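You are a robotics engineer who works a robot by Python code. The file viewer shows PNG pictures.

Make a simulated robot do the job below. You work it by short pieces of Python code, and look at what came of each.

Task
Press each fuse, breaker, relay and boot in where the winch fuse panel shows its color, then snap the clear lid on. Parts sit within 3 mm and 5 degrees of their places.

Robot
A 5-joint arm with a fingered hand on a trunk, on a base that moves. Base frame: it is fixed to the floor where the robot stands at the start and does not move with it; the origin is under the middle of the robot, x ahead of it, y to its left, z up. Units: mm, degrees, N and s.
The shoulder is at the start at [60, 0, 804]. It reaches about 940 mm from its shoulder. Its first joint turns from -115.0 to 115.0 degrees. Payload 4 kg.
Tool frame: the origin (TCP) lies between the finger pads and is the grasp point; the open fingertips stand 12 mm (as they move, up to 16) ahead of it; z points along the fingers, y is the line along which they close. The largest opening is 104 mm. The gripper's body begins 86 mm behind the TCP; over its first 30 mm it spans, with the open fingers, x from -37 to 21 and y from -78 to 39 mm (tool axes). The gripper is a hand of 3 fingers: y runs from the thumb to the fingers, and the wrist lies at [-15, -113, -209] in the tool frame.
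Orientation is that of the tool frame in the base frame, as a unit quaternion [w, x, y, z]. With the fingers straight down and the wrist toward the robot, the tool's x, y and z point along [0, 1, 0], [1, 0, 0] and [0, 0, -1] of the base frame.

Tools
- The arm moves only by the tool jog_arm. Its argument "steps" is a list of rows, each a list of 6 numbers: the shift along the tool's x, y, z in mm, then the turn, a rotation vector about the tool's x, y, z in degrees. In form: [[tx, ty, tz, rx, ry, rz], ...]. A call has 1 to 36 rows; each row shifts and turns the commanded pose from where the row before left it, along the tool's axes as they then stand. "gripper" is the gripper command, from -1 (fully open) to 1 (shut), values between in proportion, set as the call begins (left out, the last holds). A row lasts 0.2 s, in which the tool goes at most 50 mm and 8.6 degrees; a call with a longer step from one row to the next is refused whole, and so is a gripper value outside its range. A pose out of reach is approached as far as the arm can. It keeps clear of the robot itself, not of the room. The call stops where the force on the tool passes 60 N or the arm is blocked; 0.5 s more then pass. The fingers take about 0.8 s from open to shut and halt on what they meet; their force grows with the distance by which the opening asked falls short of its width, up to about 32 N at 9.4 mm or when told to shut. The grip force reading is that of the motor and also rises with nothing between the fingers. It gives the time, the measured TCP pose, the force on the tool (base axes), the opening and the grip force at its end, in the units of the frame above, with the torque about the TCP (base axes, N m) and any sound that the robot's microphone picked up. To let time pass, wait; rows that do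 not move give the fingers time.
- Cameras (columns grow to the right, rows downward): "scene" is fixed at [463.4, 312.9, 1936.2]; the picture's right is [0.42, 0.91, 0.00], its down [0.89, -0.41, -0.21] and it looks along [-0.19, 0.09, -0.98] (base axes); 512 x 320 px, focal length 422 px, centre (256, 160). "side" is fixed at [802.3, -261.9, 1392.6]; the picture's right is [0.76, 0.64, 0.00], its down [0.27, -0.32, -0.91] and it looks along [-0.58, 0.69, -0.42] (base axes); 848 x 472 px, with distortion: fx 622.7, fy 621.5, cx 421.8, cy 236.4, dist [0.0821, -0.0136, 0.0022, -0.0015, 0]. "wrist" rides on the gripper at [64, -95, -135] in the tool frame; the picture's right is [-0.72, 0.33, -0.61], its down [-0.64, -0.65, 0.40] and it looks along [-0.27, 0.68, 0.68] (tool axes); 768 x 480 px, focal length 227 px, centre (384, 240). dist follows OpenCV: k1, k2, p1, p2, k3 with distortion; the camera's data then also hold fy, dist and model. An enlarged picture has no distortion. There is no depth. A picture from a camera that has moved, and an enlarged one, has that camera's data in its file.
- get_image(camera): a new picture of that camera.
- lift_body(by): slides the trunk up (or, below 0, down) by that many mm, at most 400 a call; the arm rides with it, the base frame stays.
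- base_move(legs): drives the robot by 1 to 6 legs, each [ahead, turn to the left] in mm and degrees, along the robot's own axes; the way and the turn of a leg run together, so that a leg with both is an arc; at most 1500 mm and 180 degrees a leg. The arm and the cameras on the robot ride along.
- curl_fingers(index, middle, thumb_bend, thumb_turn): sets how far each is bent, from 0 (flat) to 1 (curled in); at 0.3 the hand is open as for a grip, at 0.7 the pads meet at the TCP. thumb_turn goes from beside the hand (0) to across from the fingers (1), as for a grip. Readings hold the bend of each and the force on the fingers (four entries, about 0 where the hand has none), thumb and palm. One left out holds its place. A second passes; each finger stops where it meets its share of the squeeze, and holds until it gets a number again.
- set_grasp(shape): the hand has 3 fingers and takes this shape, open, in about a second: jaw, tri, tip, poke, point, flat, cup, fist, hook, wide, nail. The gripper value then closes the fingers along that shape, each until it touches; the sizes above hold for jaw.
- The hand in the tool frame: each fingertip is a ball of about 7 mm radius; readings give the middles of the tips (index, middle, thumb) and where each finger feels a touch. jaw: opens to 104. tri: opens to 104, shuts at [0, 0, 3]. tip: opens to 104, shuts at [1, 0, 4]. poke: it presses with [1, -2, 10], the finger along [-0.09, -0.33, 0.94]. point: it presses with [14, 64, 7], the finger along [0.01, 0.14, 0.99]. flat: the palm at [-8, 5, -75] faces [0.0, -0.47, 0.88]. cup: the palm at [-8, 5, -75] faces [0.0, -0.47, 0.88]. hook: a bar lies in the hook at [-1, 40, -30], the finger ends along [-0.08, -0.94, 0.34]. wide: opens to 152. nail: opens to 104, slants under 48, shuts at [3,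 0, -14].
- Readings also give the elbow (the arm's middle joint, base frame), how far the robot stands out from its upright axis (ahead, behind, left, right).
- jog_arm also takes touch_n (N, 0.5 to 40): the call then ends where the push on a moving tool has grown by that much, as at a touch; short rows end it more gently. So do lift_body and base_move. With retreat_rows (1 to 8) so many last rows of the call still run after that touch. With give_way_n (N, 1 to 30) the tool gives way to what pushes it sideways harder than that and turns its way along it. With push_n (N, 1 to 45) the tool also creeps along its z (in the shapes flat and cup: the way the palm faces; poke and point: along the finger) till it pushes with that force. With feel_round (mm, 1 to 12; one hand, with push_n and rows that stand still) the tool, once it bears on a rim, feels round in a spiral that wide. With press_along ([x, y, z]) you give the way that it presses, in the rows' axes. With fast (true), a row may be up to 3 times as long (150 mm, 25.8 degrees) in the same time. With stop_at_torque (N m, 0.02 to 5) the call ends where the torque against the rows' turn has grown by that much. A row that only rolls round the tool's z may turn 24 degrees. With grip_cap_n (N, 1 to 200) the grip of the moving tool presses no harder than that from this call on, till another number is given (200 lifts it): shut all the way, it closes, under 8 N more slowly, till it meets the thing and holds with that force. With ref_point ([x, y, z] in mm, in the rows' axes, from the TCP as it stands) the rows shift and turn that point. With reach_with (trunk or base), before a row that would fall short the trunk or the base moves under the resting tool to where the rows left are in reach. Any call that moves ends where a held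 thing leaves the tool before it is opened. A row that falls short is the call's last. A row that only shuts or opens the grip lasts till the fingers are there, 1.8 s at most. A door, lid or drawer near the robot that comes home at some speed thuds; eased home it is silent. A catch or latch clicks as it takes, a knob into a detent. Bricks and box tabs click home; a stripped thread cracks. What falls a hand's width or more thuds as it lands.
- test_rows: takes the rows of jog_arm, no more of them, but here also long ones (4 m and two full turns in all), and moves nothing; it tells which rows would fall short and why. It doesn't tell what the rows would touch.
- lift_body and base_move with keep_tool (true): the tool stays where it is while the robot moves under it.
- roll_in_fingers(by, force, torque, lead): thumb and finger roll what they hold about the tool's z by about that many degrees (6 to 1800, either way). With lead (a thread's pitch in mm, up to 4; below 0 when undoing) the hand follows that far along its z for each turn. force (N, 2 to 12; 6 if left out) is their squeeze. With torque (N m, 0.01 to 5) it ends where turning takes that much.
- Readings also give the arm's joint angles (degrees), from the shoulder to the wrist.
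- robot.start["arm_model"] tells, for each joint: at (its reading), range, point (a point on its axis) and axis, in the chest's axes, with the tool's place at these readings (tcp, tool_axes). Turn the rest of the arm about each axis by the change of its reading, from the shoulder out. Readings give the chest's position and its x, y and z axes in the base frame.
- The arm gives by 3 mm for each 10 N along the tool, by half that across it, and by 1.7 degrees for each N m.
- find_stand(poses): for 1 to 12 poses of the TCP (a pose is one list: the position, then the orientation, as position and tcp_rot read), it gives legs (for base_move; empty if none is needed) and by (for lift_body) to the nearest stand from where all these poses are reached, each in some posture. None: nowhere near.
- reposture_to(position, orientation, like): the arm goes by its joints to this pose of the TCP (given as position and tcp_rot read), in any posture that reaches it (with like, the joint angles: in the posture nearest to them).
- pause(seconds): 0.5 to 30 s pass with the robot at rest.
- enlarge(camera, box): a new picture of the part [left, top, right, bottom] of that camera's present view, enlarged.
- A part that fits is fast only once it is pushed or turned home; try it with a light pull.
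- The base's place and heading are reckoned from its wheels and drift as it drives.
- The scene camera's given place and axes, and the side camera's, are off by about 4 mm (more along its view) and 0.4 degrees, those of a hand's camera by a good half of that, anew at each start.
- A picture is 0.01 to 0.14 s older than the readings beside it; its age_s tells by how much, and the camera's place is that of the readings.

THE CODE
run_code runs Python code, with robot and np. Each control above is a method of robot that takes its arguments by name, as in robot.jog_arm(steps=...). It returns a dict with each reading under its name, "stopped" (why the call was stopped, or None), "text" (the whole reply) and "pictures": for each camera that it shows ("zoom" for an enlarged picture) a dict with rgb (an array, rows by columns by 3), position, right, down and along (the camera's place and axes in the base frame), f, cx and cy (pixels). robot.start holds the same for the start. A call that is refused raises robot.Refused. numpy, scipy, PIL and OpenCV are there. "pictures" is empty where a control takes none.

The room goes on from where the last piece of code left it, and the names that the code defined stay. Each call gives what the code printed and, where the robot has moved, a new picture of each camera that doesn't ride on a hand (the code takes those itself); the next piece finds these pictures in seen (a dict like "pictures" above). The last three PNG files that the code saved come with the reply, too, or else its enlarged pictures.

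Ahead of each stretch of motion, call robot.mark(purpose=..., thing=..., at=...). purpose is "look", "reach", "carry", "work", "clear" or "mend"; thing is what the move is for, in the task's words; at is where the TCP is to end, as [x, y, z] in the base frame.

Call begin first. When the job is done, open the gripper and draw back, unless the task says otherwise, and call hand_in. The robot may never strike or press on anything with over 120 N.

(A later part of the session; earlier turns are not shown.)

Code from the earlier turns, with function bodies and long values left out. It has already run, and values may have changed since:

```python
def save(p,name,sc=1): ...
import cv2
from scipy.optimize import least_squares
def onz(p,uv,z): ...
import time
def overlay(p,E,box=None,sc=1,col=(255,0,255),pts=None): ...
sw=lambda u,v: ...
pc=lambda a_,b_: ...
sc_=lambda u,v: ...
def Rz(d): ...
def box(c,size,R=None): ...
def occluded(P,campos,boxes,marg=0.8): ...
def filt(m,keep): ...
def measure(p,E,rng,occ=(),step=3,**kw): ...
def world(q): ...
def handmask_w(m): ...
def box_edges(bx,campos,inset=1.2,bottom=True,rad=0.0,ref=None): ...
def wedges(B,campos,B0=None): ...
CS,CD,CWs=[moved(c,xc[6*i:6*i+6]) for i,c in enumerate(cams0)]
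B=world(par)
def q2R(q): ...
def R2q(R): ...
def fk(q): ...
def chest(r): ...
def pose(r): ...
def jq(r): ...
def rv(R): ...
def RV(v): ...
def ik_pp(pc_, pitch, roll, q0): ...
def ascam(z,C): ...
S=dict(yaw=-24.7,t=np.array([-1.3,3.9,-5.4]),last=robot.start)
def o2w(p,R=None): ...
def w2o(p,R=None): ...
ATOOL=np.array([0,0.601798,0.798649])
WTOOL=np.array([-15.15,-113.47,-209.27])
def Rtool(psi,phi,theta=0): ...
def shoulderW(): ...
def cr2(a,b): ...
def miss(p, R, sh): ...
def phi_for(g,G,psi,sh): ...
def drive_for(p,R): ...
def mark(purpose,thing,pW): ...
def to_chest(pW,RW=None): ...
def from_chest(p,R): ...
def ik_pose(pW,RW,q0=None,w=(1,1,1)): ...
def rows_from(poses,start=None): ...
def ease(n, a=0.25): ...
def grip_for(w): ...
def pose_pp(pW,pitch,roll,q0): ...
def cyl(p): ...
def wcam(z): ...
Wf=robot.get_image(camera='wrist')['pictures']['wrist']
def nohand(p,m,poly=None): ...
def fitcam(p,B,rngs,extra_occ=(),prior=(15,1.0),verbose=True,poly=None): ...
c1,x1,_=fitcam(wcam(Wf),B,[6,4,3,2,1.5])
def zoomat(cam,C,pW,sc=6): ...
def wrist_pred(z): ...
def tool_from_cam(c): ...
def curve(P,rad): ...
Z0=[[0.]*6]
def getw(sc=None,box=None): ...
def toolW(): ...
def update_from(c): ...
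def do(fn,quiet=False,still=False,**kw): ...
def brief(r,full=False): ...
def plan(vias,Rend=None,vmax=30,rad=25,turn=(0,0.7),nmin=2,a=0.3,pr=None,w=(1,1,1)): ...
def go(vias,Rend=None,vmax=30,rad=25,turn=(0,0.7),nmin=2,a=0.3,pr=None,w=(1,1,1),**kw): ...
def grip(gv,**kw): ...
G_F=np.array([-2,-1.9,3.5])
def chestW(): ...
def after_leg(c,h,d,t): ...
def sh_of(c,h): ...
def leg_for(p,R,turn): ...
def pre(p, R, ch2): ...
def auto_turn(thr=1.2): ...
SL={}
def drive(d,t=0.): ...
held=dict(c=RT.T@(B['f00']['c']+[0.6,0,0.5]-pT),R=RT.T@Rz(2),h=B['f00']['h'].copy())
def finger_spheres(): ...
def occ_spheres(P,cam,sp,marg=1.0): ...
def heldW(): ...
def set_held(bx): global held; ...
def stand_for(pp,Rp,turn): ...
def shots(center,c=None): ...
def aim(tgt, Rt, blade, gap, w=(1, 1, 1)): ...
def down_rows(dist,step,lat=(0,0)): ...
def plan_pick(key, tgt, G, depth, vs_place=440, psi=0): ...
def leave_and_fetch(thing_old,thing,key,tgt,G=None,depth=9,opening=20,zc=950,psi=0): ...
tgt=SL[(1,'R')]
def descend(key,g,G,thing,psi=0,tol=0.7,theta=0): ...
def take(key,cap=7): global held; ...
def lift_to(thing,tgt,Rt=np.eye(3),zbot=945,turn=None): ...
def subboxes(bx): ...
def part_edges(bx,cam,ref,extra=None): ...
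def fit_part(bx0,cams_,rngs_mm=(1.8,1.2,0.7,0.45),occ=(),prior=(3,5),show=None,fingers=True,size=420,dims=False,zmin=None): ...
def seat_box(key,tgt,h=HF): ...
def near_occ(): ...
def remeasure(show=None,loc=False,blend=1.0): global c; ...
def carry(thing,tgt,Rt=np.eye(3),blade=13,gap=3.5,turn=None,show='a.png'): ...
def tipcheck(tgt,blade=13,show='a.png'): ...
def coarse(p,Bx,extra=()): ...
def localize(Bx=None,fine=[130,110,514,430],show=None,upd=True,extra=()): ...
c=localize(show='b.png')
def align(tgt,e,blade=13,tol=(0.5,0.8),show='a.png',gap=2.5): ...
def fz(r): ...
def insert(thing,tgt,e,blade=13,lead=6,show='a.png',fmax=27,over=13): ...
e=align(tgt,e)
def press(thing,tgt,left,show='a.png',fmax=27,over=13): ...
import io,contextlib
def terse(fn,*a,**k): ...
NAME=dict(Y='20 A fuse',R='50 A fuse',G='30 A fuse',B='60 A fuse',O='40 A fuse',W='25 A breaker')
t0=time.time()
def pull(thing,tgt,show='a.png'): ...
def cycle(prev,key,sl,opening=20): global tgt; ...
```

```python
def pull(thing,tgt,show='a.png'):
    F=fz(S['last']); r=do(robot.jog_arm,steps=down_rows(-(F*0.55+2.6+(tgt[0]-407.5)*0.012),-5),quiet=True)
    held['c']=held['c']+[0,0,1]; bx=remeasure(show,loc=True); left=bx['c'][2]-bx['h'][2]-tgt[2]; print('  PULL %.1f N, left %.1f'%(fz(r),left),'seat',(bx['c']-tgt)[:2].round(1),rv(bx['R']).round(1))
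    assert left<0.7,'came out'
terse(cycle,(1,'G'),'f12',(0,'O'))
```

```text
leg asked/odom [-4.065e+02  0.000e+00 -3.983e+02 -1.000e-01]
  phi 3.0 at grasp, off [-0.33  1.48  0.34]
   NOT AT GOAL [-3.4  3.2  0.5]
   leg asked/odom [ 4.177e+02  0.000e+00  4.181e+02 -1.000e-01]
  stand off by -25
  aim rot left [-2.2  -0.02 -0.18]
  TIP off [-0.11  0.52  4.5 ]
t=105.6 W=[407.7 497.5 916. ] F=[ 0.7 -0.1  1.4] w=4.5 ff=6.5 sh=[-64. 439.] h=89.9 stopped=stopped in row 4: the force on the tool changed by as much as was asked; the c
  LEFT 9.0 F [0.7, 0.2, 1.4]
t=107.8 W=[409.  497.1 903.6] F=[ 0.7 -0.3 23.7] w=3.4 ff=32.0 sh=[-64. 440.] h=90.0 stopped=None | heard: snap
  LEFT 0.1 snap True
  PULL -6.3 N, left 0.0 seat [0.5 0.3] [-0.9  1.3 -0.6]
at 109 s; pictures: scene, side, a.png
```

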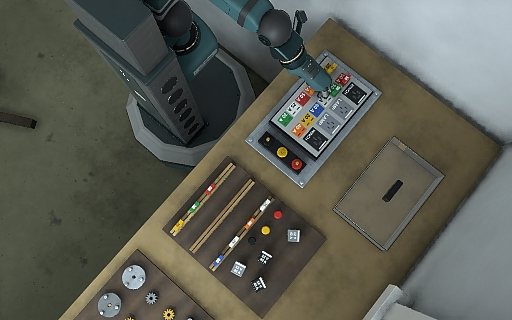

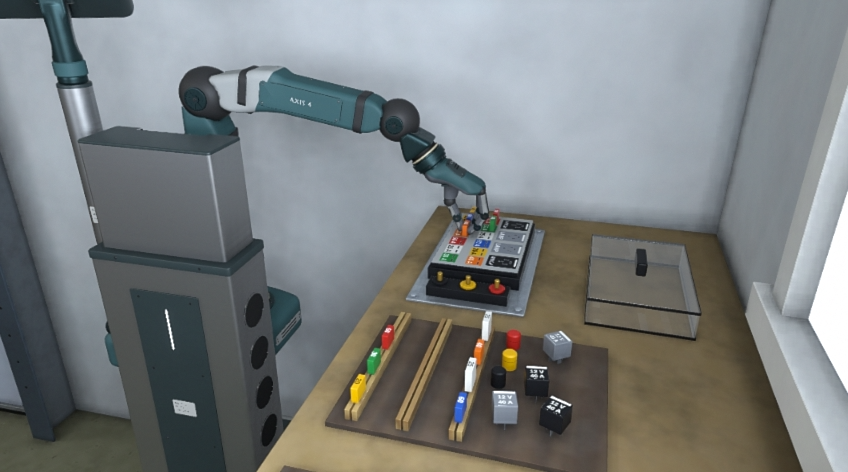

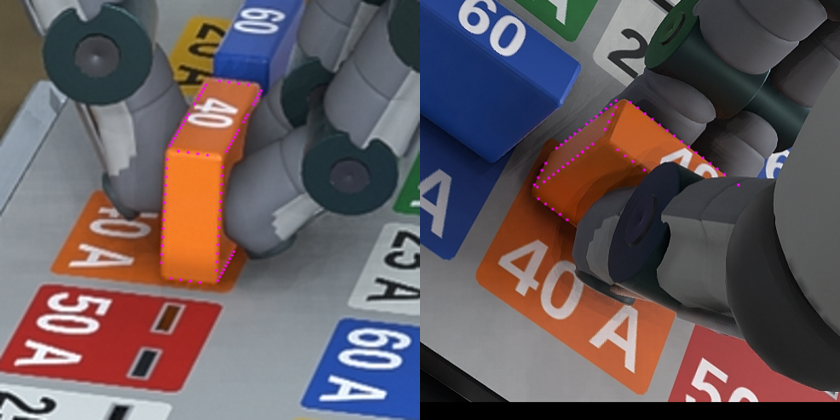

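```python
def go(vias,Rend=None,vmax=30,rad=25,turn=(0,0.7),nmin=2,a=0.3,pr=None,w=(1,1,1),**kw):
    rows=plan(vias,Rend,vmax,rad,turn,nmin,a,pr,w); r=do(robot.jog_arm,steps=rows,**kw)
    if not r['stopped'] and np.linalg.norm(toolW()[0]-S['goal'][0])<6: S['tool']=S['goal']
    else: print('   NOT AT GOAL',(toolW()[0]-S['goal'][0]).round(1))
    return r
terse(cycle,(0,'O'),'f01',(0,'R'))
```

```text
leg asked/odom [-333.6    0.  -328.2   -0. ]
  phi 0.3 at grasp, off [ 0.41 -0.77  0.57]
   leg asked/odom [ 3.219e+02  0.000e+00  3.218e+02 -1.000e-01]
  stand off by -19
  aim rot left [-1.44 -0.   -0.11]
  TIP off [ 0.1  -1.42  4.08]
  TIP off [0.07 0.83 2.52]
t=124.9 W=[409.3 465.2 914.9] F=[-0.5 -0.4  1. ] w=4.7 ff=6.9 sh=[-63. 433.] h=90.1 stopped=stopped in row 3: the force on the tool changed by as much as was asked; the c
  LEFT 8.9 F [-0.3, -0.6, 1.0]
t=127.0 W=[409.7 463.  905.3] F=[ 1.7 -1.6 22.2] w=3.4 ff=32.2 sh=[-63. 430.] h=90.0 stopped=None | heard: snap
  LEFT -0.0 snap True
  PULL -4.2 N, left 0.2 seat [0.3 0.7] [-1.1  0.7 -0.3]
at 128 s; pictures: scene, side, a.png
```

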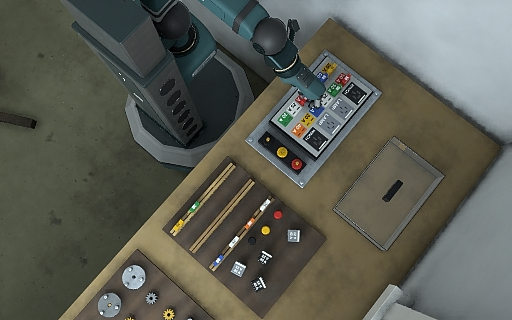

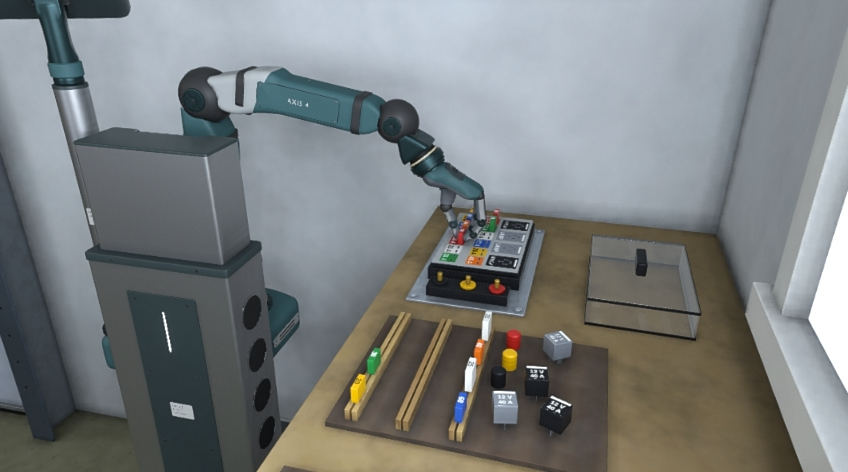

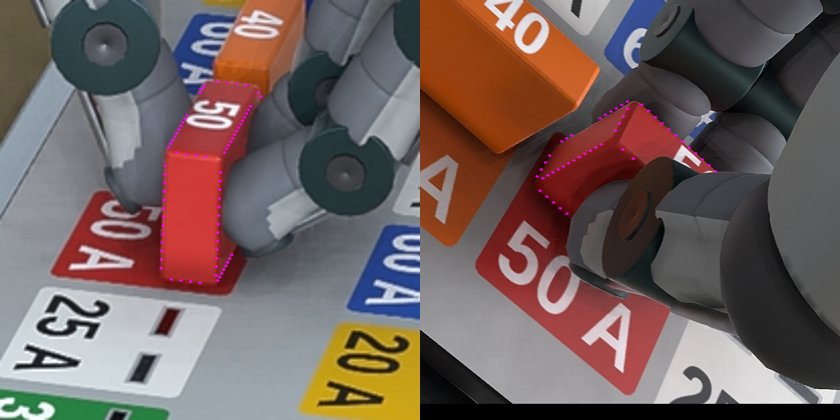

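```python
def fetch(prev,key,sl,opening=20,depth=9):
    global tgt
    seat_box('s%d%s'%prev,SL[prev],held['h']); tgt=SL[sl]; thing=NAME[sl[1]]
    g=leave_and_fetch(NAME[prev[1]],thing,key,tgt,opening=opening,depth=depth)
    localize(); descend(key,g,G_F,thing)
def finish(key,sl):
    thing=NAME[sl[1]]; take(key); lift_to(thing,tgt)
    held['c']=held['c']+[0,-0.7,0]; remeasure('a.png',loc=True,blend=0.6)
    e=carry(thing,tgt); e=align(tgt,e,tol=(0.8,1.2))
    assert abs(e[0])<0.9 and abs(e[1])<1.3
    insert(thing,tgt,e)
terse(fetch,(0,'R'),'f23',(1,'B'),opening=15,depth=8)
zd=zoomat('side',CD,toolW()[0]+[15,0,0]); save(overlay(zd,box_edges(B['gB'],CD['position'])),'a.png'); brief(S['last'])
```

```text
leg asked/odom [-441.7    0.  -434.1   -0.7]
  phi 0.4 at grasp, off [-1.04 -0.4   0.59]
  off [ 0.88 -0.5  -0.11]
t=135.8 W=[505.6  14.4 895.8] F=[-0.6  0.4  0. ] w=15.3 ff=0.1 sh=[-65.  -7.] h=89.4 stopped=None
at 136 s; pictures: scene, side, a.png
```

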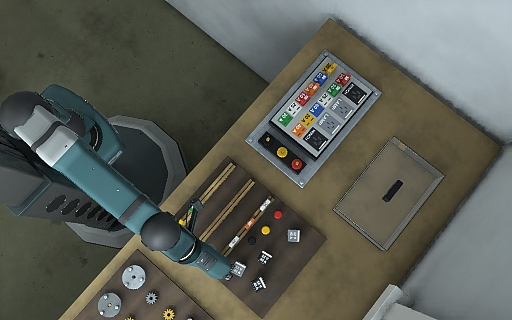

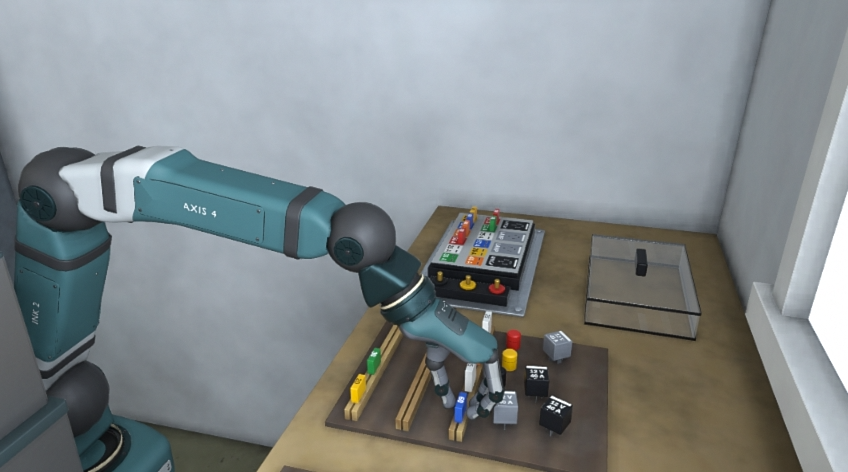

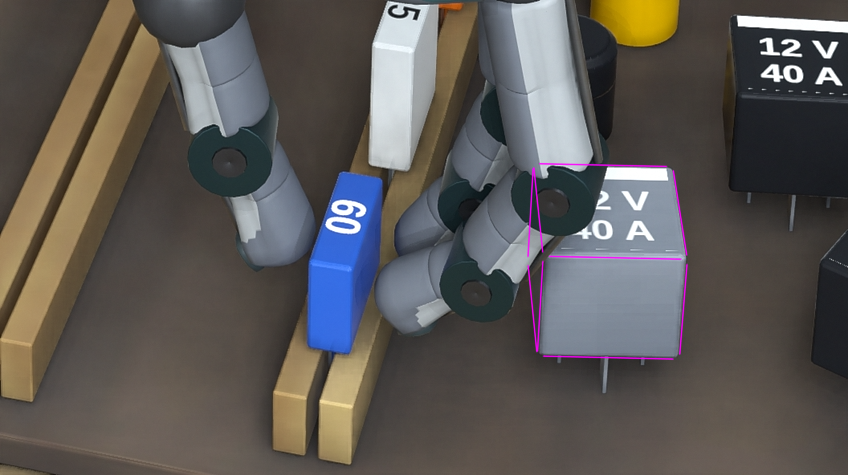

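```python
go([toolW()[0]+[1.1,0,0]],None,vmax=3,nmin=1,quiet=True); localize(); print(toolW()[0])
G_F=np.array([-2,-2.2,3.5])
def descend(key,g,G,thing,psi=0,tol=1.1,theta=0):
    sh,h=shoulderW(); phi=phi_for(g,G,psi,sh); Rg=Rtool(psi,phi); pg=g-Rg@G; p0,_=toolW()
    mark('reach',thing,pg)
    go([pg+[0,0,min(26,0.6*(p0[2]-pg[2]))],pg],Rg,vmax=18,rad=15,turn=(0,0.5),quiet=True)
    localize(); e=Rz(-psi)@(pg-toolW()[0]); print('  phi %.1f at grasp, off'%phi,e.round(2))
    if abs(e[0])>tol or abs(e[1])>2.2 or abs(e[2])>2:
        go([toolW()[0]+Rz(psi)@(e*0.8)],None,vmax=3,nmin=1,quiet=True); localize(); print('  off',(Rz(-psi)@(pg-toolW()[0])).round(2))
    return pg,Rg
terse(finish,'f23',(1,'B'))
```

```text
loc 7.7/5.3 inl 0.88 0.76  shift [-0.35  0.43 -0.04] rot [0.02 0.   0.02]
[506.33406553  14.79818336 895.77105395]
   leg asked/odom [ 4.348e+02  0.000e+00  4.255e+02 -3.000e-01]
  stand off by -2
  aim rot left [-0.08 -0.   -0.01]
  TIP off [0.1  0.15 3.42]
  LEFT 9.3 F [0.0, 1.0, 4.6]
t=146.6 W=[452.6 462.5 905. ] F=[-0.3  1.6 24.2] w=4.6 ff=32.7 sh=[-62. 421.] h=89.1 stopped=None | heard: snap
  LEFT 0.0 snap True
  PULL -3.1 N, left 0.1 seat [0.3 0.1] [-0.9  0.6 -0.5]
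at 148 s; pictures: scene, side, a.png
```

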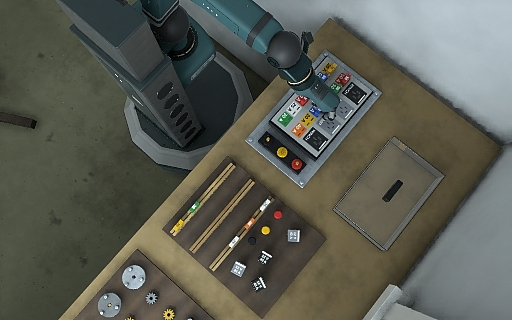

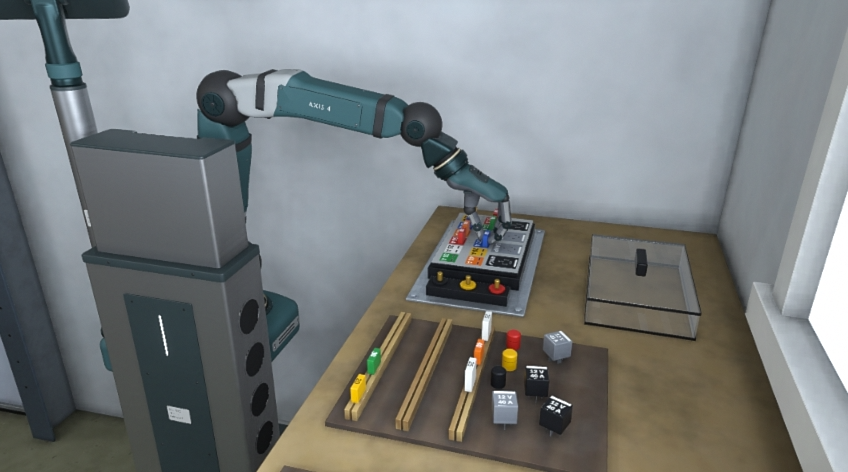

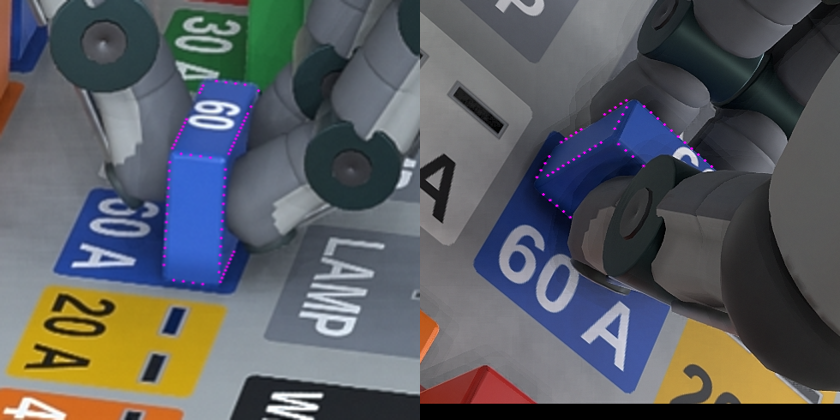

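```python
terse(cycle,(1,'B'),'f03',(1,'Y'))
```

```text
leg asked/odom [-4.219e+02  0.000e+00 -4.239e+02  1.000e-01]
  phi 0.3 at grasp, off [-0.23 -0.16  0.64]
   leg asked/odom [ 4.288e+02  0.000e+00  4.256e+02 -1.000e-01]
  stand off by -20
  aim rot left [-1.5   0.01 -0.12]
  TIP off [-0.35 -1.03  3.65]
  TIP off [0.12 0.34 2.16]
  LEFT 9.6 F [0.6, 0.2, 4.1]
t=165.8 W=[452.6 426.4 904. ] F=[-0.  -2.3 25.3] w=1.9 ff=31.6 sh=[-61. 424.] h=89.1 stopped=None | heard: snap
  LEFT 0.2 snap True
  PULL -4.1 N, left 0.3 seat [0.  0.5] [-1.1  0.3  0.3]
at 167 s; pictures: scene, side, a.png
```

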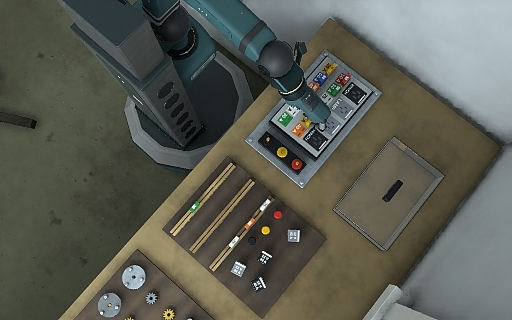

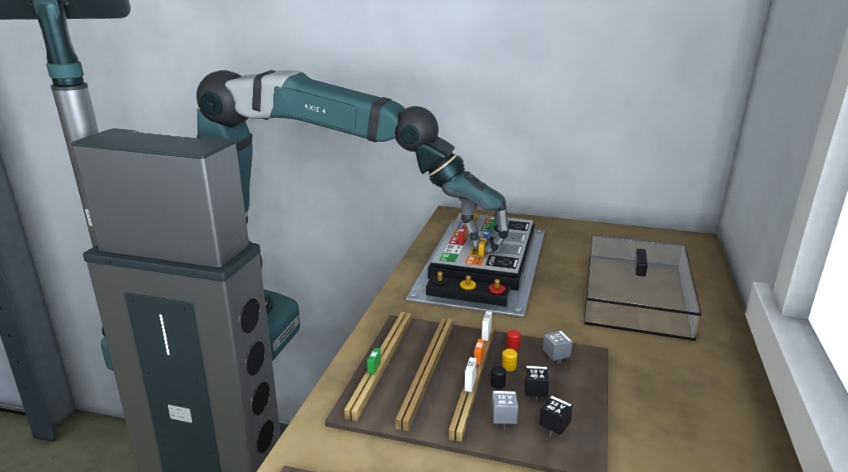

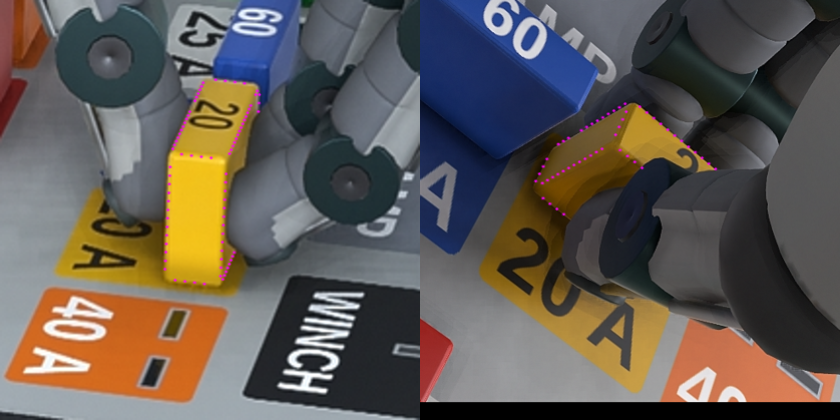

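```python
def carry(thing,tgt,Rt=np.eye(3),blade=13,gap=3.5,turn=None,show='a.png',bias=-11):
    Rp=Rt@held['R'].T; pp=tgt+[0,0,held['h'][2]]-Rp@held['c']; turn=auto_turn() if turn is None else turn
    d,ch2=stand_for(pp,Rp,turn); mark('carry',thing,pp); drive(d+bias,turn)
    remeasure(None,loc=True,blend=0.6)
    Rp=Rt@held['R'].T; pp=tgt+[0,0,held['h'][2]]-Rp@held['c']; d,ch2=stand_for(pp,Rp,0); print('  stand off by %.0f'%d)
    if abs(d)>38: drive(d); remeasure(None,loc=True,blend=0.5)
    p,R=aim(tgt,Rt,blade,gap,w=(1,3,3))
    go([p+[0,0,0.62*(toolW()[0][2]-p[2])],p],R,vmax=18,rad=12,turn=(0,0.55),quiet=True)
    return tipcheck(tgt,blade,show)
def cycle(prev,key,sl,opening=20,depth=9): fetch(prev,key,sl,opening,depth); finish(key,sl)
terse(cycle,(1,'Y'),'f02',(0,'G'))
```

```text
t=170.1 W=[380.  437.5 951.7] F=[0.1 0.5 0. ] w=18.3 ff=0.0 sh=[-59. 423.] h=89.2 stopped=None
t=172.6 W=[377.4  78.5 951.5] F=[-0.1 -0.4  0.4] w=18.3 ff=0.1 sh=[-64.  61.] h=89.8 stopped=None
   leg asked/odom [-365.9    0.  -362.     0.6]
  loc 7.9/6.5 inl 0.91 0.82  shift [ 0.08 -1.53  1.28] rot [-0.23  0.12 -0.22]
  loc 7.9/6.7 inl 0.88 0.80  shift [ 0.24 -0.15 -0.4 ] rot [ 0.15 -0.25 -0.12]
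  phi -0.3 at grasp, off [-0.24  0.15  0.4 ]
t=175.1 W=[376.7  71.9 894.5] F=[-1.3 -0.1 -0.4] w=1.8 ff=6.8 sh=[-65.  60.] h=89.6 stopped=None | mean force: [-0.1, 0.08, 0.05]
t=176.6 W=[407.6  72.1 961.8] F=[ 0.1 -0.1 -0.7] w=1.0 ff=6.6 sh=[-65.  60.] h=89.6 stopped=None
  loc 8.2/6.5 inl 0.92 0.84  shift [0.3  0.69 1.46] rot [-0.1   0.24  0.06]
  part d [-0.29 -0.09 -0.31  0.95 -2.99  5.73] n [92, 57] inl 0.70
  held c [-1.95 -3.45  5.15] W c [404.73  70.36 956.91] W rot [ 0.46 -1.55  3.5 ]
t=179.0 W=[412.8 404.1 962.6] F=[-0.3 -0.5  1. ] w=1.0 ff=7.2 sh=[-59. 393.] h=89.3 stopped=None
   leg asked/odom [ 3.444e+02  0.000e+00  3.320e+02 -3.000e-01]
  loc 7.2/5.6 inl 0.90 0.82  shift [-2.41  0.93 -1.66] rot [-0.08 -0.15  0.22]
  part d [-0.49 -0.57  0.73 -5.4  -2.99  1.01] n [141, 63] inl 0.59

Traceback (most recent call last):
  File "code46", line 11, in cycle
    def cycle(prev,key,sl,opening=20,depth=9): fetch(prev,key,sl,opening,depth); finish(key,sl)
                                                                                 ~~~~~~^^^^^^^^
  File "code43", line 10, in finish
    e=carry(thing,tgt); e=align(tgt,e,tol=(0.8,1.2))
  File "code46", line 5, in carry
    remeasure(None,loc=True,blend=0.6)
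    ~~~~~~~~~^^^^^^^^^^^^^^^^^^^^^^^^^
  File "code36", line 14, in remeasure
    assert inl>0.6,'bad fit'
           ^^^^^^^
AssertionError: bad fit
at 179 s; pictures: scene, side, a.png
```

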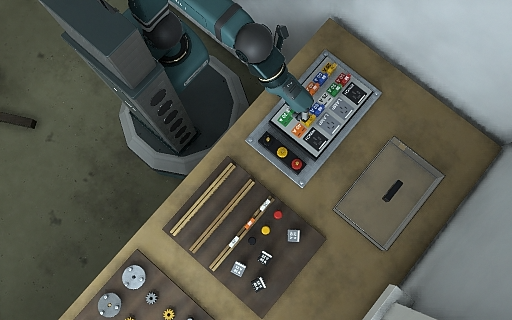

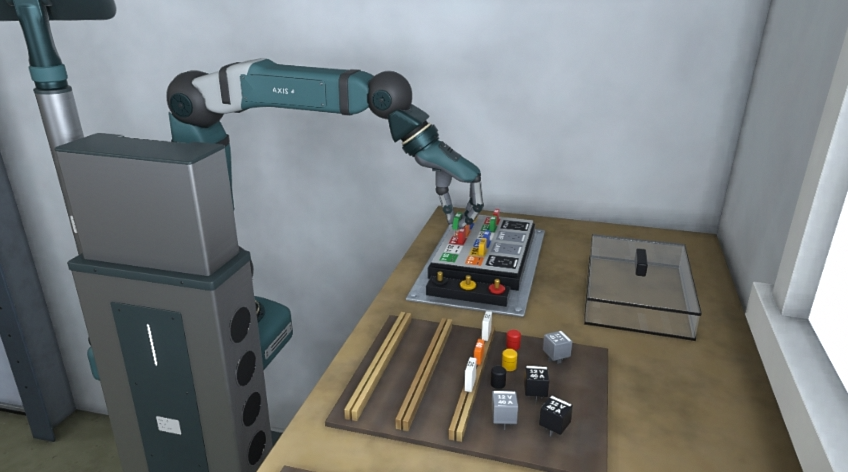

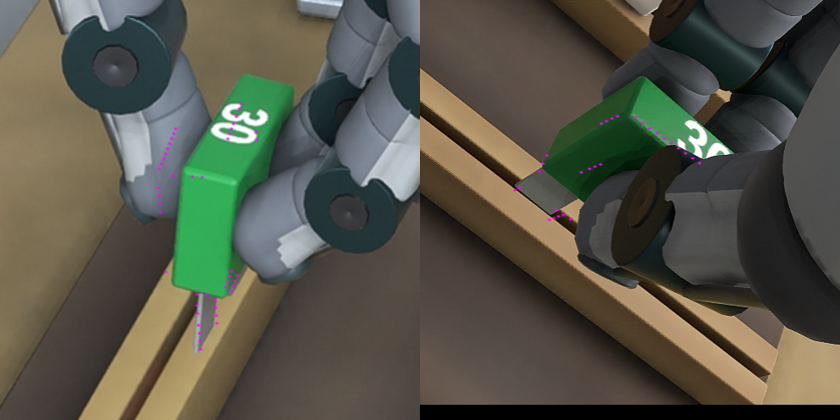

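```python
def fit_multi(b0,zz,show,occ):
    best=None; RT=toolW()[1]
    for dy in(0,2,-2,4):
        for tl in(0,6,-6):
            b1=dict(c=b0['c']+RT[:,1]*dy,R=RV(RT[:,0]*tl)@b0['R'],h=b0['h'])
            with contextlib.redirect_stdout(io.StringIO()) as o: bx,inl=fit_part(b1,zz,occ=occ)
            n=sum(eval(o.getvalue().split(' n ')[1].split(' inl')[0]))*inl
            if best is None or n>best[0]: best=(n,bx)
    return fit_part(best[1],zz,rngs_mm=(0.9,0.6,0.45),show=show,occ=occ)
def remeasure(show=None,loc=False,blend=1.0,multi=False):
    global c
    if loc: c=localize()
    b0=heldW(); zz=shots(b0['c'],c if loc else None); bx,inl=fit_part(b0,zz,show=show,occ=near_occ())
    if multi or inl<0.76: bx,inl=fit_multi(b0,zz,show,near_occ())
    assert inl>0.66,'bad fit'
    dr=rv(bx['R']@b0['R'].T)
    if blend<1 and np.linalg.norm(dr)<4: bx['R']=RV(blend*dr)@b0['R']
    set_held(bx); return bx
held=dict(S['nom']); print(S['last']['fingertips'],S['last']['finger forces'])
bx=remeasure('a.png',loc=True,multi=True)
```

```text
[[6.0, 10.1, 3.8], [-10.5, 9.8, 4.4], [-0.6, -9.1, 3.9]] [4.9, 3.5, 0.0, 0.0, 8.5, 0.0]
  loc 7.9/5.6 inl 0.91 0.82  shift [-0.  0. -0.] rot [-0. -0. -0.]
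  part d [ 1.03  1.37 -0.19 -2.8  -0.42  2.46] n [145, 96] inl 0.71
  part d [ 0.   -0.    0.   -0.01 -0.   -0.  ] n [209, 141] inl 0.79
  held c [-1.15  0.37  4.19] W c [410.82 403.89 956.8 ] W rot [-0.52  6.5  -1.8 ]
at 179 s; pictures: a.png
```

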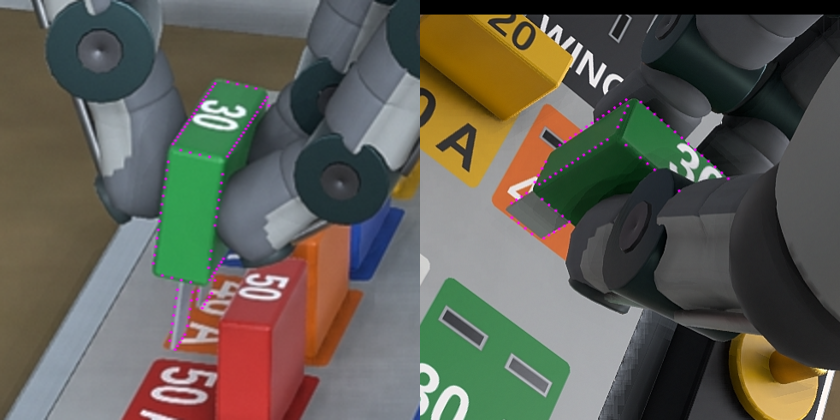

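```python
def approach(thing,tgt,Rt=np.eye(3),blade=13,gap=3.5,show='a.png',dmax=38):
    Rp=Rt@held['R'].T; pp=tgt+[0,0,held['h'][2]]-Rp@held['c']; d,ch2=stand_for(pp,Rp,0); print('  stand off by %.0f'%d); mark('carry',thing,pp)
    if abs(d)>dmax: drive(d); remeasure(None,loc=True,blend=0.5)
    p,R=aim(tgt,Rt,blade,gap,w=(1,3,3))
    go([p+[0,0,0.62*(toolW()[0][2]-p[2])],p],R,vmax=18,rad=12,turn=(0,0.55),quiet=True)
    return tipcheck(tgt,blade,show)
def rest():
    e=approach('30 A fuse',tgt); e=align(tgt,e,tol=(0.8,1.2))
    assert abs(e[0])<0.9 and abs(e[1])<1.3
    insert('30 A fuse',tgt,e)
terse(rest)
```

```text
stand off by -32
  aim rot left [-3.16  0.02 -0.29]
  TIP off [0.74 0.07 3.97]
t=181.8 W=[407.1 393.3 915.4] F=[-0.3  0.6  1.4] w=2.8 ff=6.9 sh=[-62. 393.] h=89.5 stopped=stopped in row 4: the force on the tool changed by as much as was asked; the c
  LEFT 8.8 F [-0.5, 0.4, 1.4]
t=183.9 W=[403.8 389.7 904.7] F=[ 1.5 -1.6 22.4] w=2.1 ff=31.9 sh=[-63. 391.] h=89.5 stopped=None | heard: snap
  LEFT 0.0 snap True
  PULL -3.6 N, left 0.1 seat [-0.5  0.6] [-1.5 -2.1 -0.8]
at 185 s; pictures: scene, side, a.png
```

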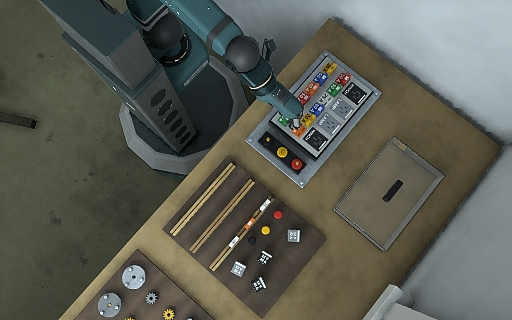

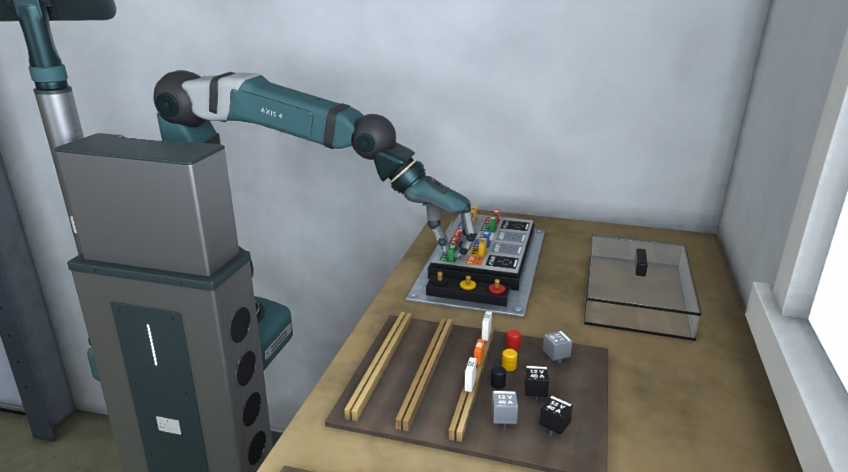

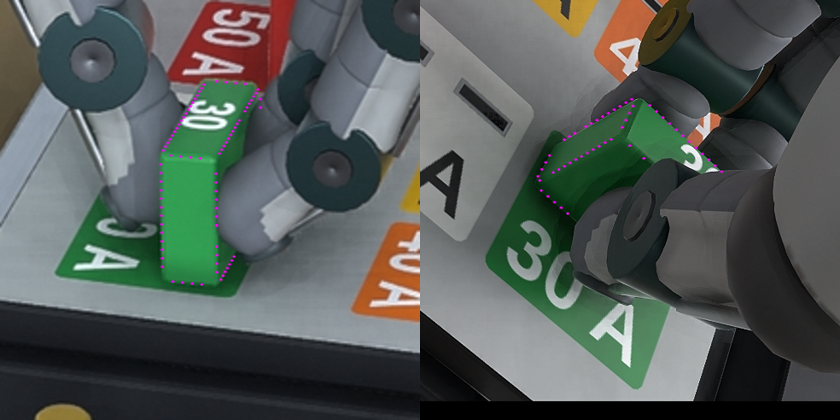

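```python
G_F=np.array([-2,-2.0,3.5])
terse(cycle,(0,'G'),'f21',(1,'O'),opening=19)
```

```text
leg asked/odom [-2.770e+02  0.000e+00 -2.739e+02  1.000e-01]
  phi -0.2 at grasp, off [ 0.15 -0.31 -0.12]
   leg asked/odom [2.550e+02 0.000e+00 2.551e+02 2.000e-01]
  stand off by -9
  aim rot left [-0.65 -0.   -0.05]
  TIP off [ 0.23 -0.87  3.1 ]
  LEFT 9.5 F [0.2, -0.4, 3.7]
t=200.9 W=[454.5 390.7 905.1] F=[ 1.4 -0.8 24. ] w=2.4 ff=31.6 sh=[-62. 371.] h=89.8 stopped=None | heard: snap
  LEFT 0.2 snap True
  PULL -3.2 N, left 0.3 seat [0.1 0.3] [-0.7  0.7  0.4]
at 202 s; pictures: scene, side, a.png
```

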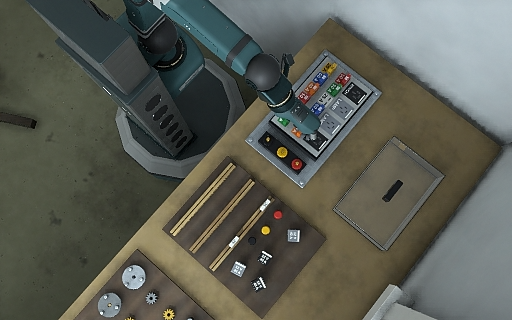

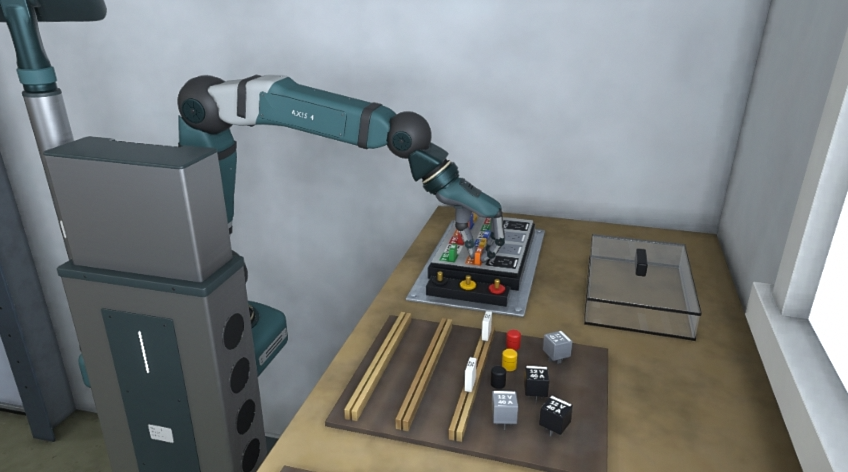

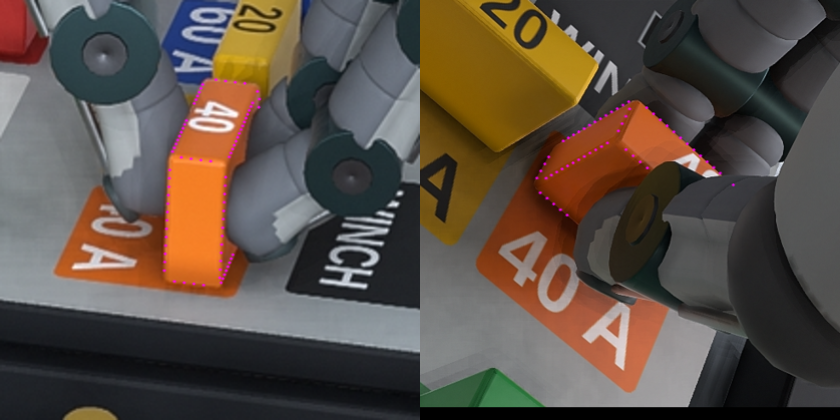

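```python
def fetch(prev,key,sl,opening=20,depth=9,zc=950):
    global tgt
    seat_box('s%d%s'%prev,SL[prev],held['h']); tgt=SL[sl]; thing=NAME[sl[1]]
    g=leave_and_fetch(NAME[prev[1]],thing,key,tgt,opening=opening,depth=depth,zc=zc)
    localize(); descend(key,g,G_F,thing)
def cycle(prev,key,sl,opening=20,depth=9,zc=950): fetch(prev,key,sl,opening,depth,zc); finish(key,sl)
terse(cycle,(1,'O'),'f20',(1,'W'),opening=20,depth=13,zc=955)
```

```text
leg asked/odom [-2.458e+02  0.000e+00 -2.470e+02 -2.000e-01]
  phi 3.3 at grasp, off [ 1.01 -0.68 -0.46]
   leg asked/odom [ 2.977e+02  0.000e+00  2.978e+02 -2.000e-01]
  stand off by 2
  aim rot left [0.24 0.   0.02]
  TIP off [-0.71  0.99  3.56]
  LEFT 9.4 F [0.5, 0.3, 3.1]
t=218.1 W=[455.5 499.3 910.5] F=[ 0.4  1.6 24.8] w=4.2 ff=31.8 sh=[-61. 424.] h=89.3 stopped=None | heard: snap
  LEFT 0.1 snap True
  PULL -5.9 N, left 0.1 seat [ 0.2 -0.4] [1.1 0.4 0.6]
at 219 s; pictures: scene, side, a.png
```

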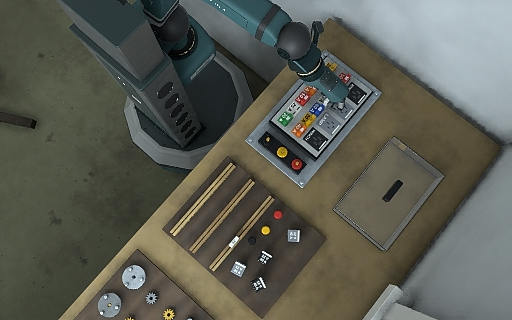

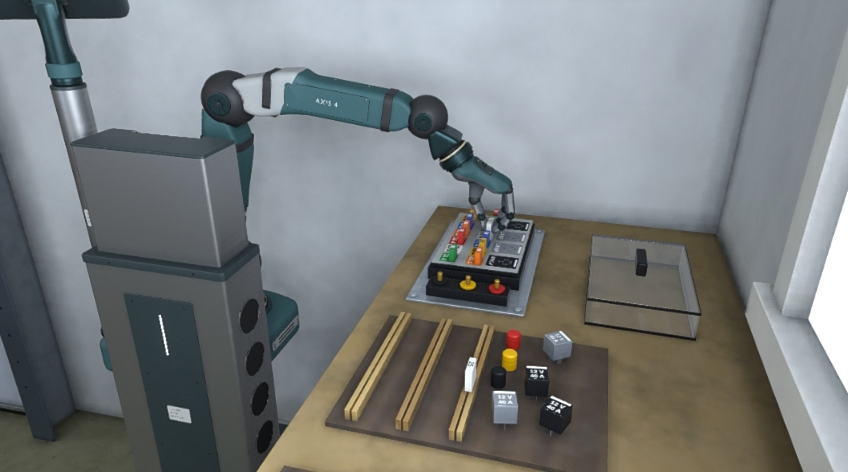

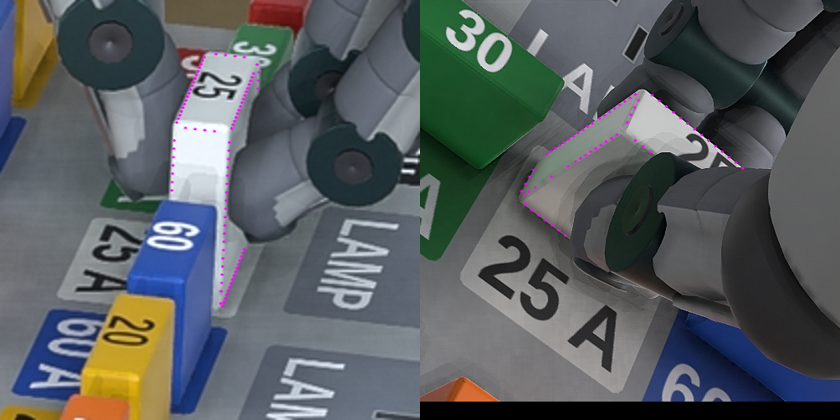

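```python
G_F=np.array([-2,-1.8,3.5])
terse(cycle,(1,'W'),'f22',(0,'W'),opening=20,depth=13,zc=960)
```

```text
leg asked/odom [-365.3    0.  -365.3    0. ]
  phi 0.2 at grasp, off [ 0.06 -1.25  0.47]
   leg asked/odom [338.5   0.  335.5  -0. ]
  stand off by 14
  aim rot left [1.07 0.01 0.08]
  TIP off [0.14 0.01 3.81]
t=235.4 W=[408.3 427.6 921.4] F=[0.1 0.2 1.7] w=6.9 ff=7.2 sh=[-61. 395.] h=89.4 stopped=stopped in row 4: the force on the tool changed by as much as was asked; the comm
  LEFT 9.1 F [0.0, 0.2, 1.7]
t=237.5 W=[409.1 428.5 910.2] F=[ 0.2  1.4 25.2] w=4.5 ff=31.7 sh=[-62. 396.] h=89.4 stopped=None | heard: snap
  LEFT 0.2 snap True
  PULL -5.9 N, left 0.2 seat [-0.2 -0.1] [ 1.4 -0.4  1. ]
at 239 s; pictures: scene, side, a.png
```

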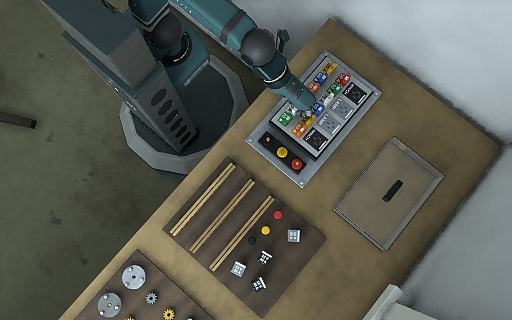

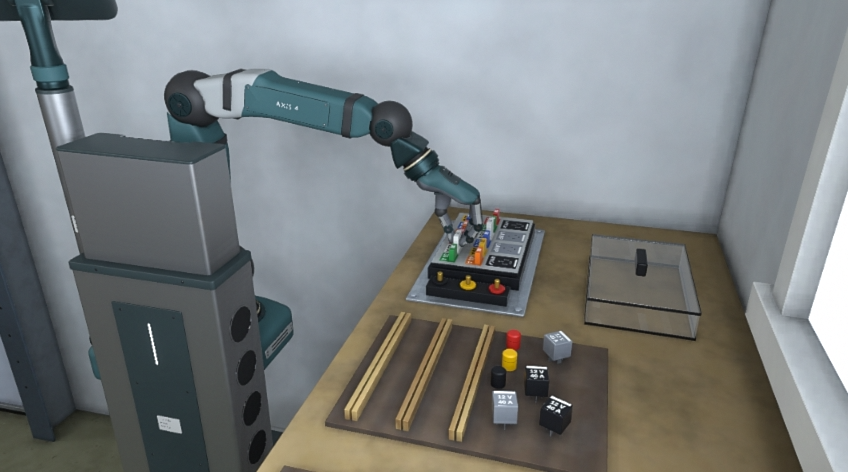

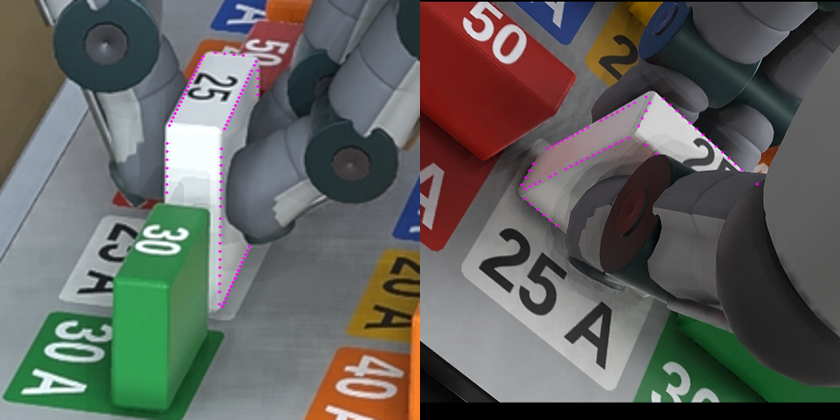

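```python
cw=ascam(Wf,c1)
for px in[(840,935),(865,947),(890,952),(290,640),(245,630)]: print(px,onz(cw,np.array(px)/2,0).round(0))
A=Wf['rgb'][380:480,330:520]; A=np.clip((A/255.)**0.5*255,0,255).astype(np.uint8)
Wn=getw(); Bn=np.clip((Wn['rgb']/255.)**0.6*255,0,255).astype(np.uint8)
save(np.vstack([cv2.resize(A,(768,404)),Bn]),'a.png')
```

```text
(840, 935) [ 359. -582.    0.]
(865, 947) [ 361. -649.    0.]
(890, 952) [ 374. -716.    0.]
(290, 640) [358. 614.   0.]
(245, 630) [342. 673.   0.]
at 239 s; pictures: a.png
```

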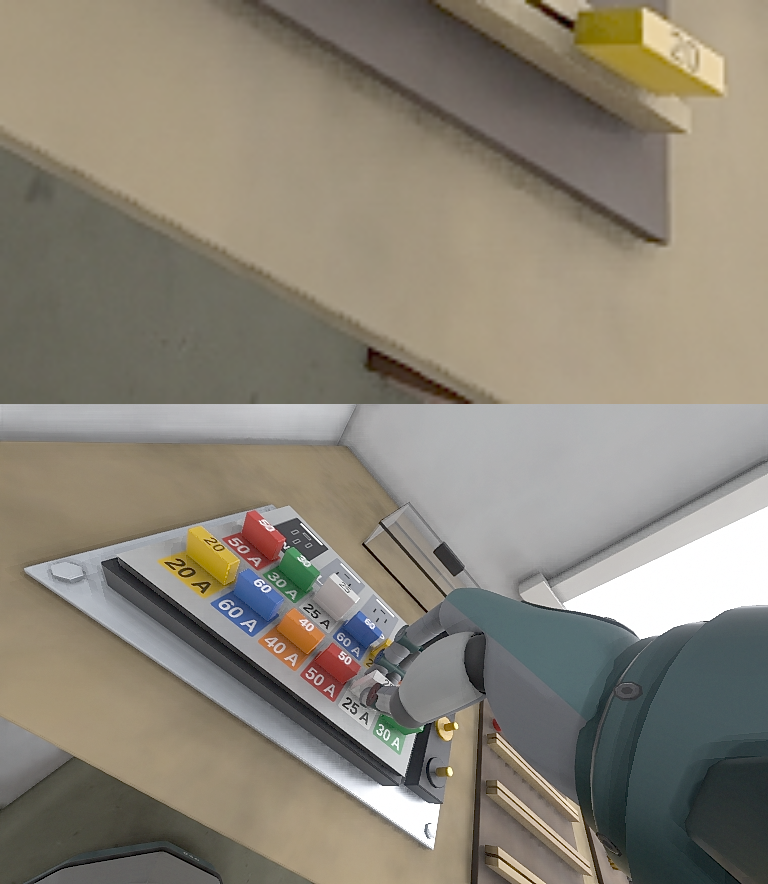

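```python
def vs_for(p,R,us):
    w=p+R@WTOOL;a_=R@ATOOL; return w[1]-(w[0]-us)*a_[1]/a_[0]
def joints_at(p,R,us,vs,h,zc):
    M=Rz(h); c_=np.array([us,vs,zc])-M@np.array([60,-0.1,0]); pc_,Rc=M.T@(p-c_),M.T@R
    f=lambda q: np.r_[(fk(q)[0]-pc_)*3,rv(Rc.T@fk(q)[1])]
    s=least_squares(f,np.array([-np.degrees(np.arctan2(pc_[1],pc_[0]-60)),20,90,33,0.])); return s.x.round(1),np.abs(s.fun).max().round(2)
G_R=np.array([-2,-1.5,3.5]); SPOT=np.array([352.,254,855])
def show(nm,g,psi,phi,us,h):
    R=Rtool(psi,phi);p=np.array(g,float)-R@G_R;vs=vs_for(p,R,us);print(nm,'psi',psi,'phi',phi,'vs %.0f'%vs,*joints_at(p,R,us,vs,h,970))
sp=SPOT+[0,0,28]
show('kA',[585.5,88.4,891],10.1,14,-10,90);show(' set',sp,-50,14,10,77);show(' pick',sp,40,8,-10,90);show(' put',[499.5,560.4,907],0,8,-10,90)
show('kB',[614,32.2,891],-21.6,12,-10,90);show(' set',sp,-46,12,10,77);show(' pick',sp,44,0,-10,90);show(' put',[499.5,398.4,907],0,0,-10,90)
show('gB',[554.4,28.8,891],13.7,12,-10,90);show(' set',sp,-46,12,10,77);show(' pick',sp,44,4,-10,90);show(' put',[499.5,506.4,907],0,4,-10,90)
show('gA',[604.8,174.6,891],36.4,0,-10,90);show(' put',[499.5,452.4,907],0,0,-10,90)
show('lid',[713,410,920],0,0,-10,90)
```

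```text
kA psi 10.1 phi 14 vs -257 [62.1 35.9 81.3 23.6 22.5] 0.0
 set psi -50 phi 14 vs 438 [109.2  -8.9 144.    5.7  22.5] 0.0
 pick psi 40 phi 8 vs -219 [ 39.5  23.  102.6  16.7  13.1] 0.0
 put psi 0 phi 8 vs 444 [ 79.5  10.3 116.3  15.7  13.1] 0.0
kB psi -21.6 phi 12 vs 74 [96.2 26.3 96.6 18.4 19.5] 0.0
 set psi -46 phi 12 vs 427 [107.6  -9.5 144.2   6.7  19.5] 0.0
 pick psi 44 phi 0 vs -114 [ 46.   12.1 117.7  13.2  -0. ] 0.0
 put psi 0 phi 0 vs 385 [ 90.    8.9 117.4  16.7  -0. ] 0.0
gB psi 13.7 phi 12 vs -315 [60.9 31.7 87.9 21.8 19.4] 0.0
 set psi -46 phi 12 vs 427 [107.6  -9.5 144.2   6.7  19.5] 0.0
 pick psi 44 phi 4 vs -194 [ 40.7  20.5 105.9  16.4   6.6] 0.0
 put psi 0 phi 4 vs 442 [ 84.7   9.3 117.1  16.4   6.6] 0.0
gA psi 36.4 phi 0 vs -295 [53.6 57.2 41.9 44.  -0. ] 0.0
 put psi 0 phi 0 vs 439 [ 90.    8.9 117.4  16.7  -0. ] 0.0
lid psi 0 phi 0 vs 397 [90.  43.2 62.4 37.4 -0. ] 0.0
at 239 s; pictures: none, as the robot has not moved
```

```python
def legs_for(p,R,us,h1,split=0.5):
    c,h=chestW()
    def end(x): return after_leg(*after_leg(c,h,x[0]*split,x[1]),x[0]*(1-split),x[2])
    def f(x):
        e=end(x); s_=sh_of(*e); return [miss(p,R,s_),s_[0]-us,(e[1]-h1)*5]
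    s=least_squares(f,[vs_for(p,R,us)-shoulderW()[0][1],0,0]); x=s.x
    if abs(x[1]-x[2])<5:
        t=h1-h if abs(h1-h)>1.2 else 0.; d,e=leg_for(p,R,t)
        if abs(sh_of(*e)[0]-us)<14: return [[float(d),float(t)]],e
    return [[float(x[0]*split),float(x[1])],[float(x[0]*(1-split)),float(x[2])]],end(x)
def drive_legs(legs):
    print('   legs asked',np.round(legs,1).tolist()); return do(robot.base_move,legs=legs)
def relay_grasp(key,psi,phi,depth=8.5):
    bx=B[key]; g=bx['c']+[0,0,bx['h'][2]-depth]; R=Rtool(psi,phi); return g,g-R@G_R,R
def yaw_of(bx): return np.degrees(np.arctan2(bx['R'][1,0],bx['R'][0,0]))
seat_box('s0W',SL[(0,'W')],held['h'])
mark('clear','25 A breaker',toolW()[0]+[0,0,120])
grip(grip_for(20),grip_cap_n=200); do(robot.lift_body,by=120)
key='kA'; psi=yaw_of(B[key])-90; g,pg,Rg=relay_grasp(key,psi,14)
legs,ch2=legs_for(pg,Rg,-10,90); mark('reach','black relay',pg); drive_legs(legs)
c=localize()
sh,h=shoulderW(); phi=phi_for(g,G_R,psi,sh); Rg=Rtool(psi,phi); pg=g-Rg@G_R; print(phi)
p0=toolW()[0]; go([np.r_[pg[:2]*0.85+p0[:2]*0.15,985],pg+[0,0,42]],Rg,vmax=42,rad=60,turn=(0,0.9),gripper=grip_for(42))
c=localize(show='a.png')
```

```text
t=240.1 W=[408.2 428.6 912.3] F=[ 0.2 -0.4  0.7] w=21.8 ff=0.1 sh=[-61. 394.] h=89.3 stopped=None | mean force: [0.07, 0.35, -0.32]
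t=242.1 W=[ 407.9  427.2 1032.3] F=[-0.2  0.3 -0.6] w=19.4 ff=0.0 sh=[-60. 394.] h=89.3 stopped=None
   legs asked [[-326.8, 9.9], [-326.8, -9.2]]
t=246.1 W=[ 458.2 -222.1 1032.7] F=[0.2 0.4 0.6] w=19.4 ff=0.1 sh=[ -10. -256.] h=89.3 stopped=None
  loc 8.5/7.6 inl 0.96 0.91  shift [-0.38 -6.94  1.26] rot [0.1  0.16 0.25]
14.402076475411699
t=249.1 W=[588.   89.2 937.1] F=[0.3 0.6 0.4] w=40.3 ff=0.1 sh=[ -10. -265.] h=89.5 stopped=None
  loc 8.3/6.3 inl 0.94 0.89  shift [ 0.53  0.25 -1.5 ] rot [ 0.07 -0.08 -0.31]
at 249 s; pictures: scene, side, a.png
```

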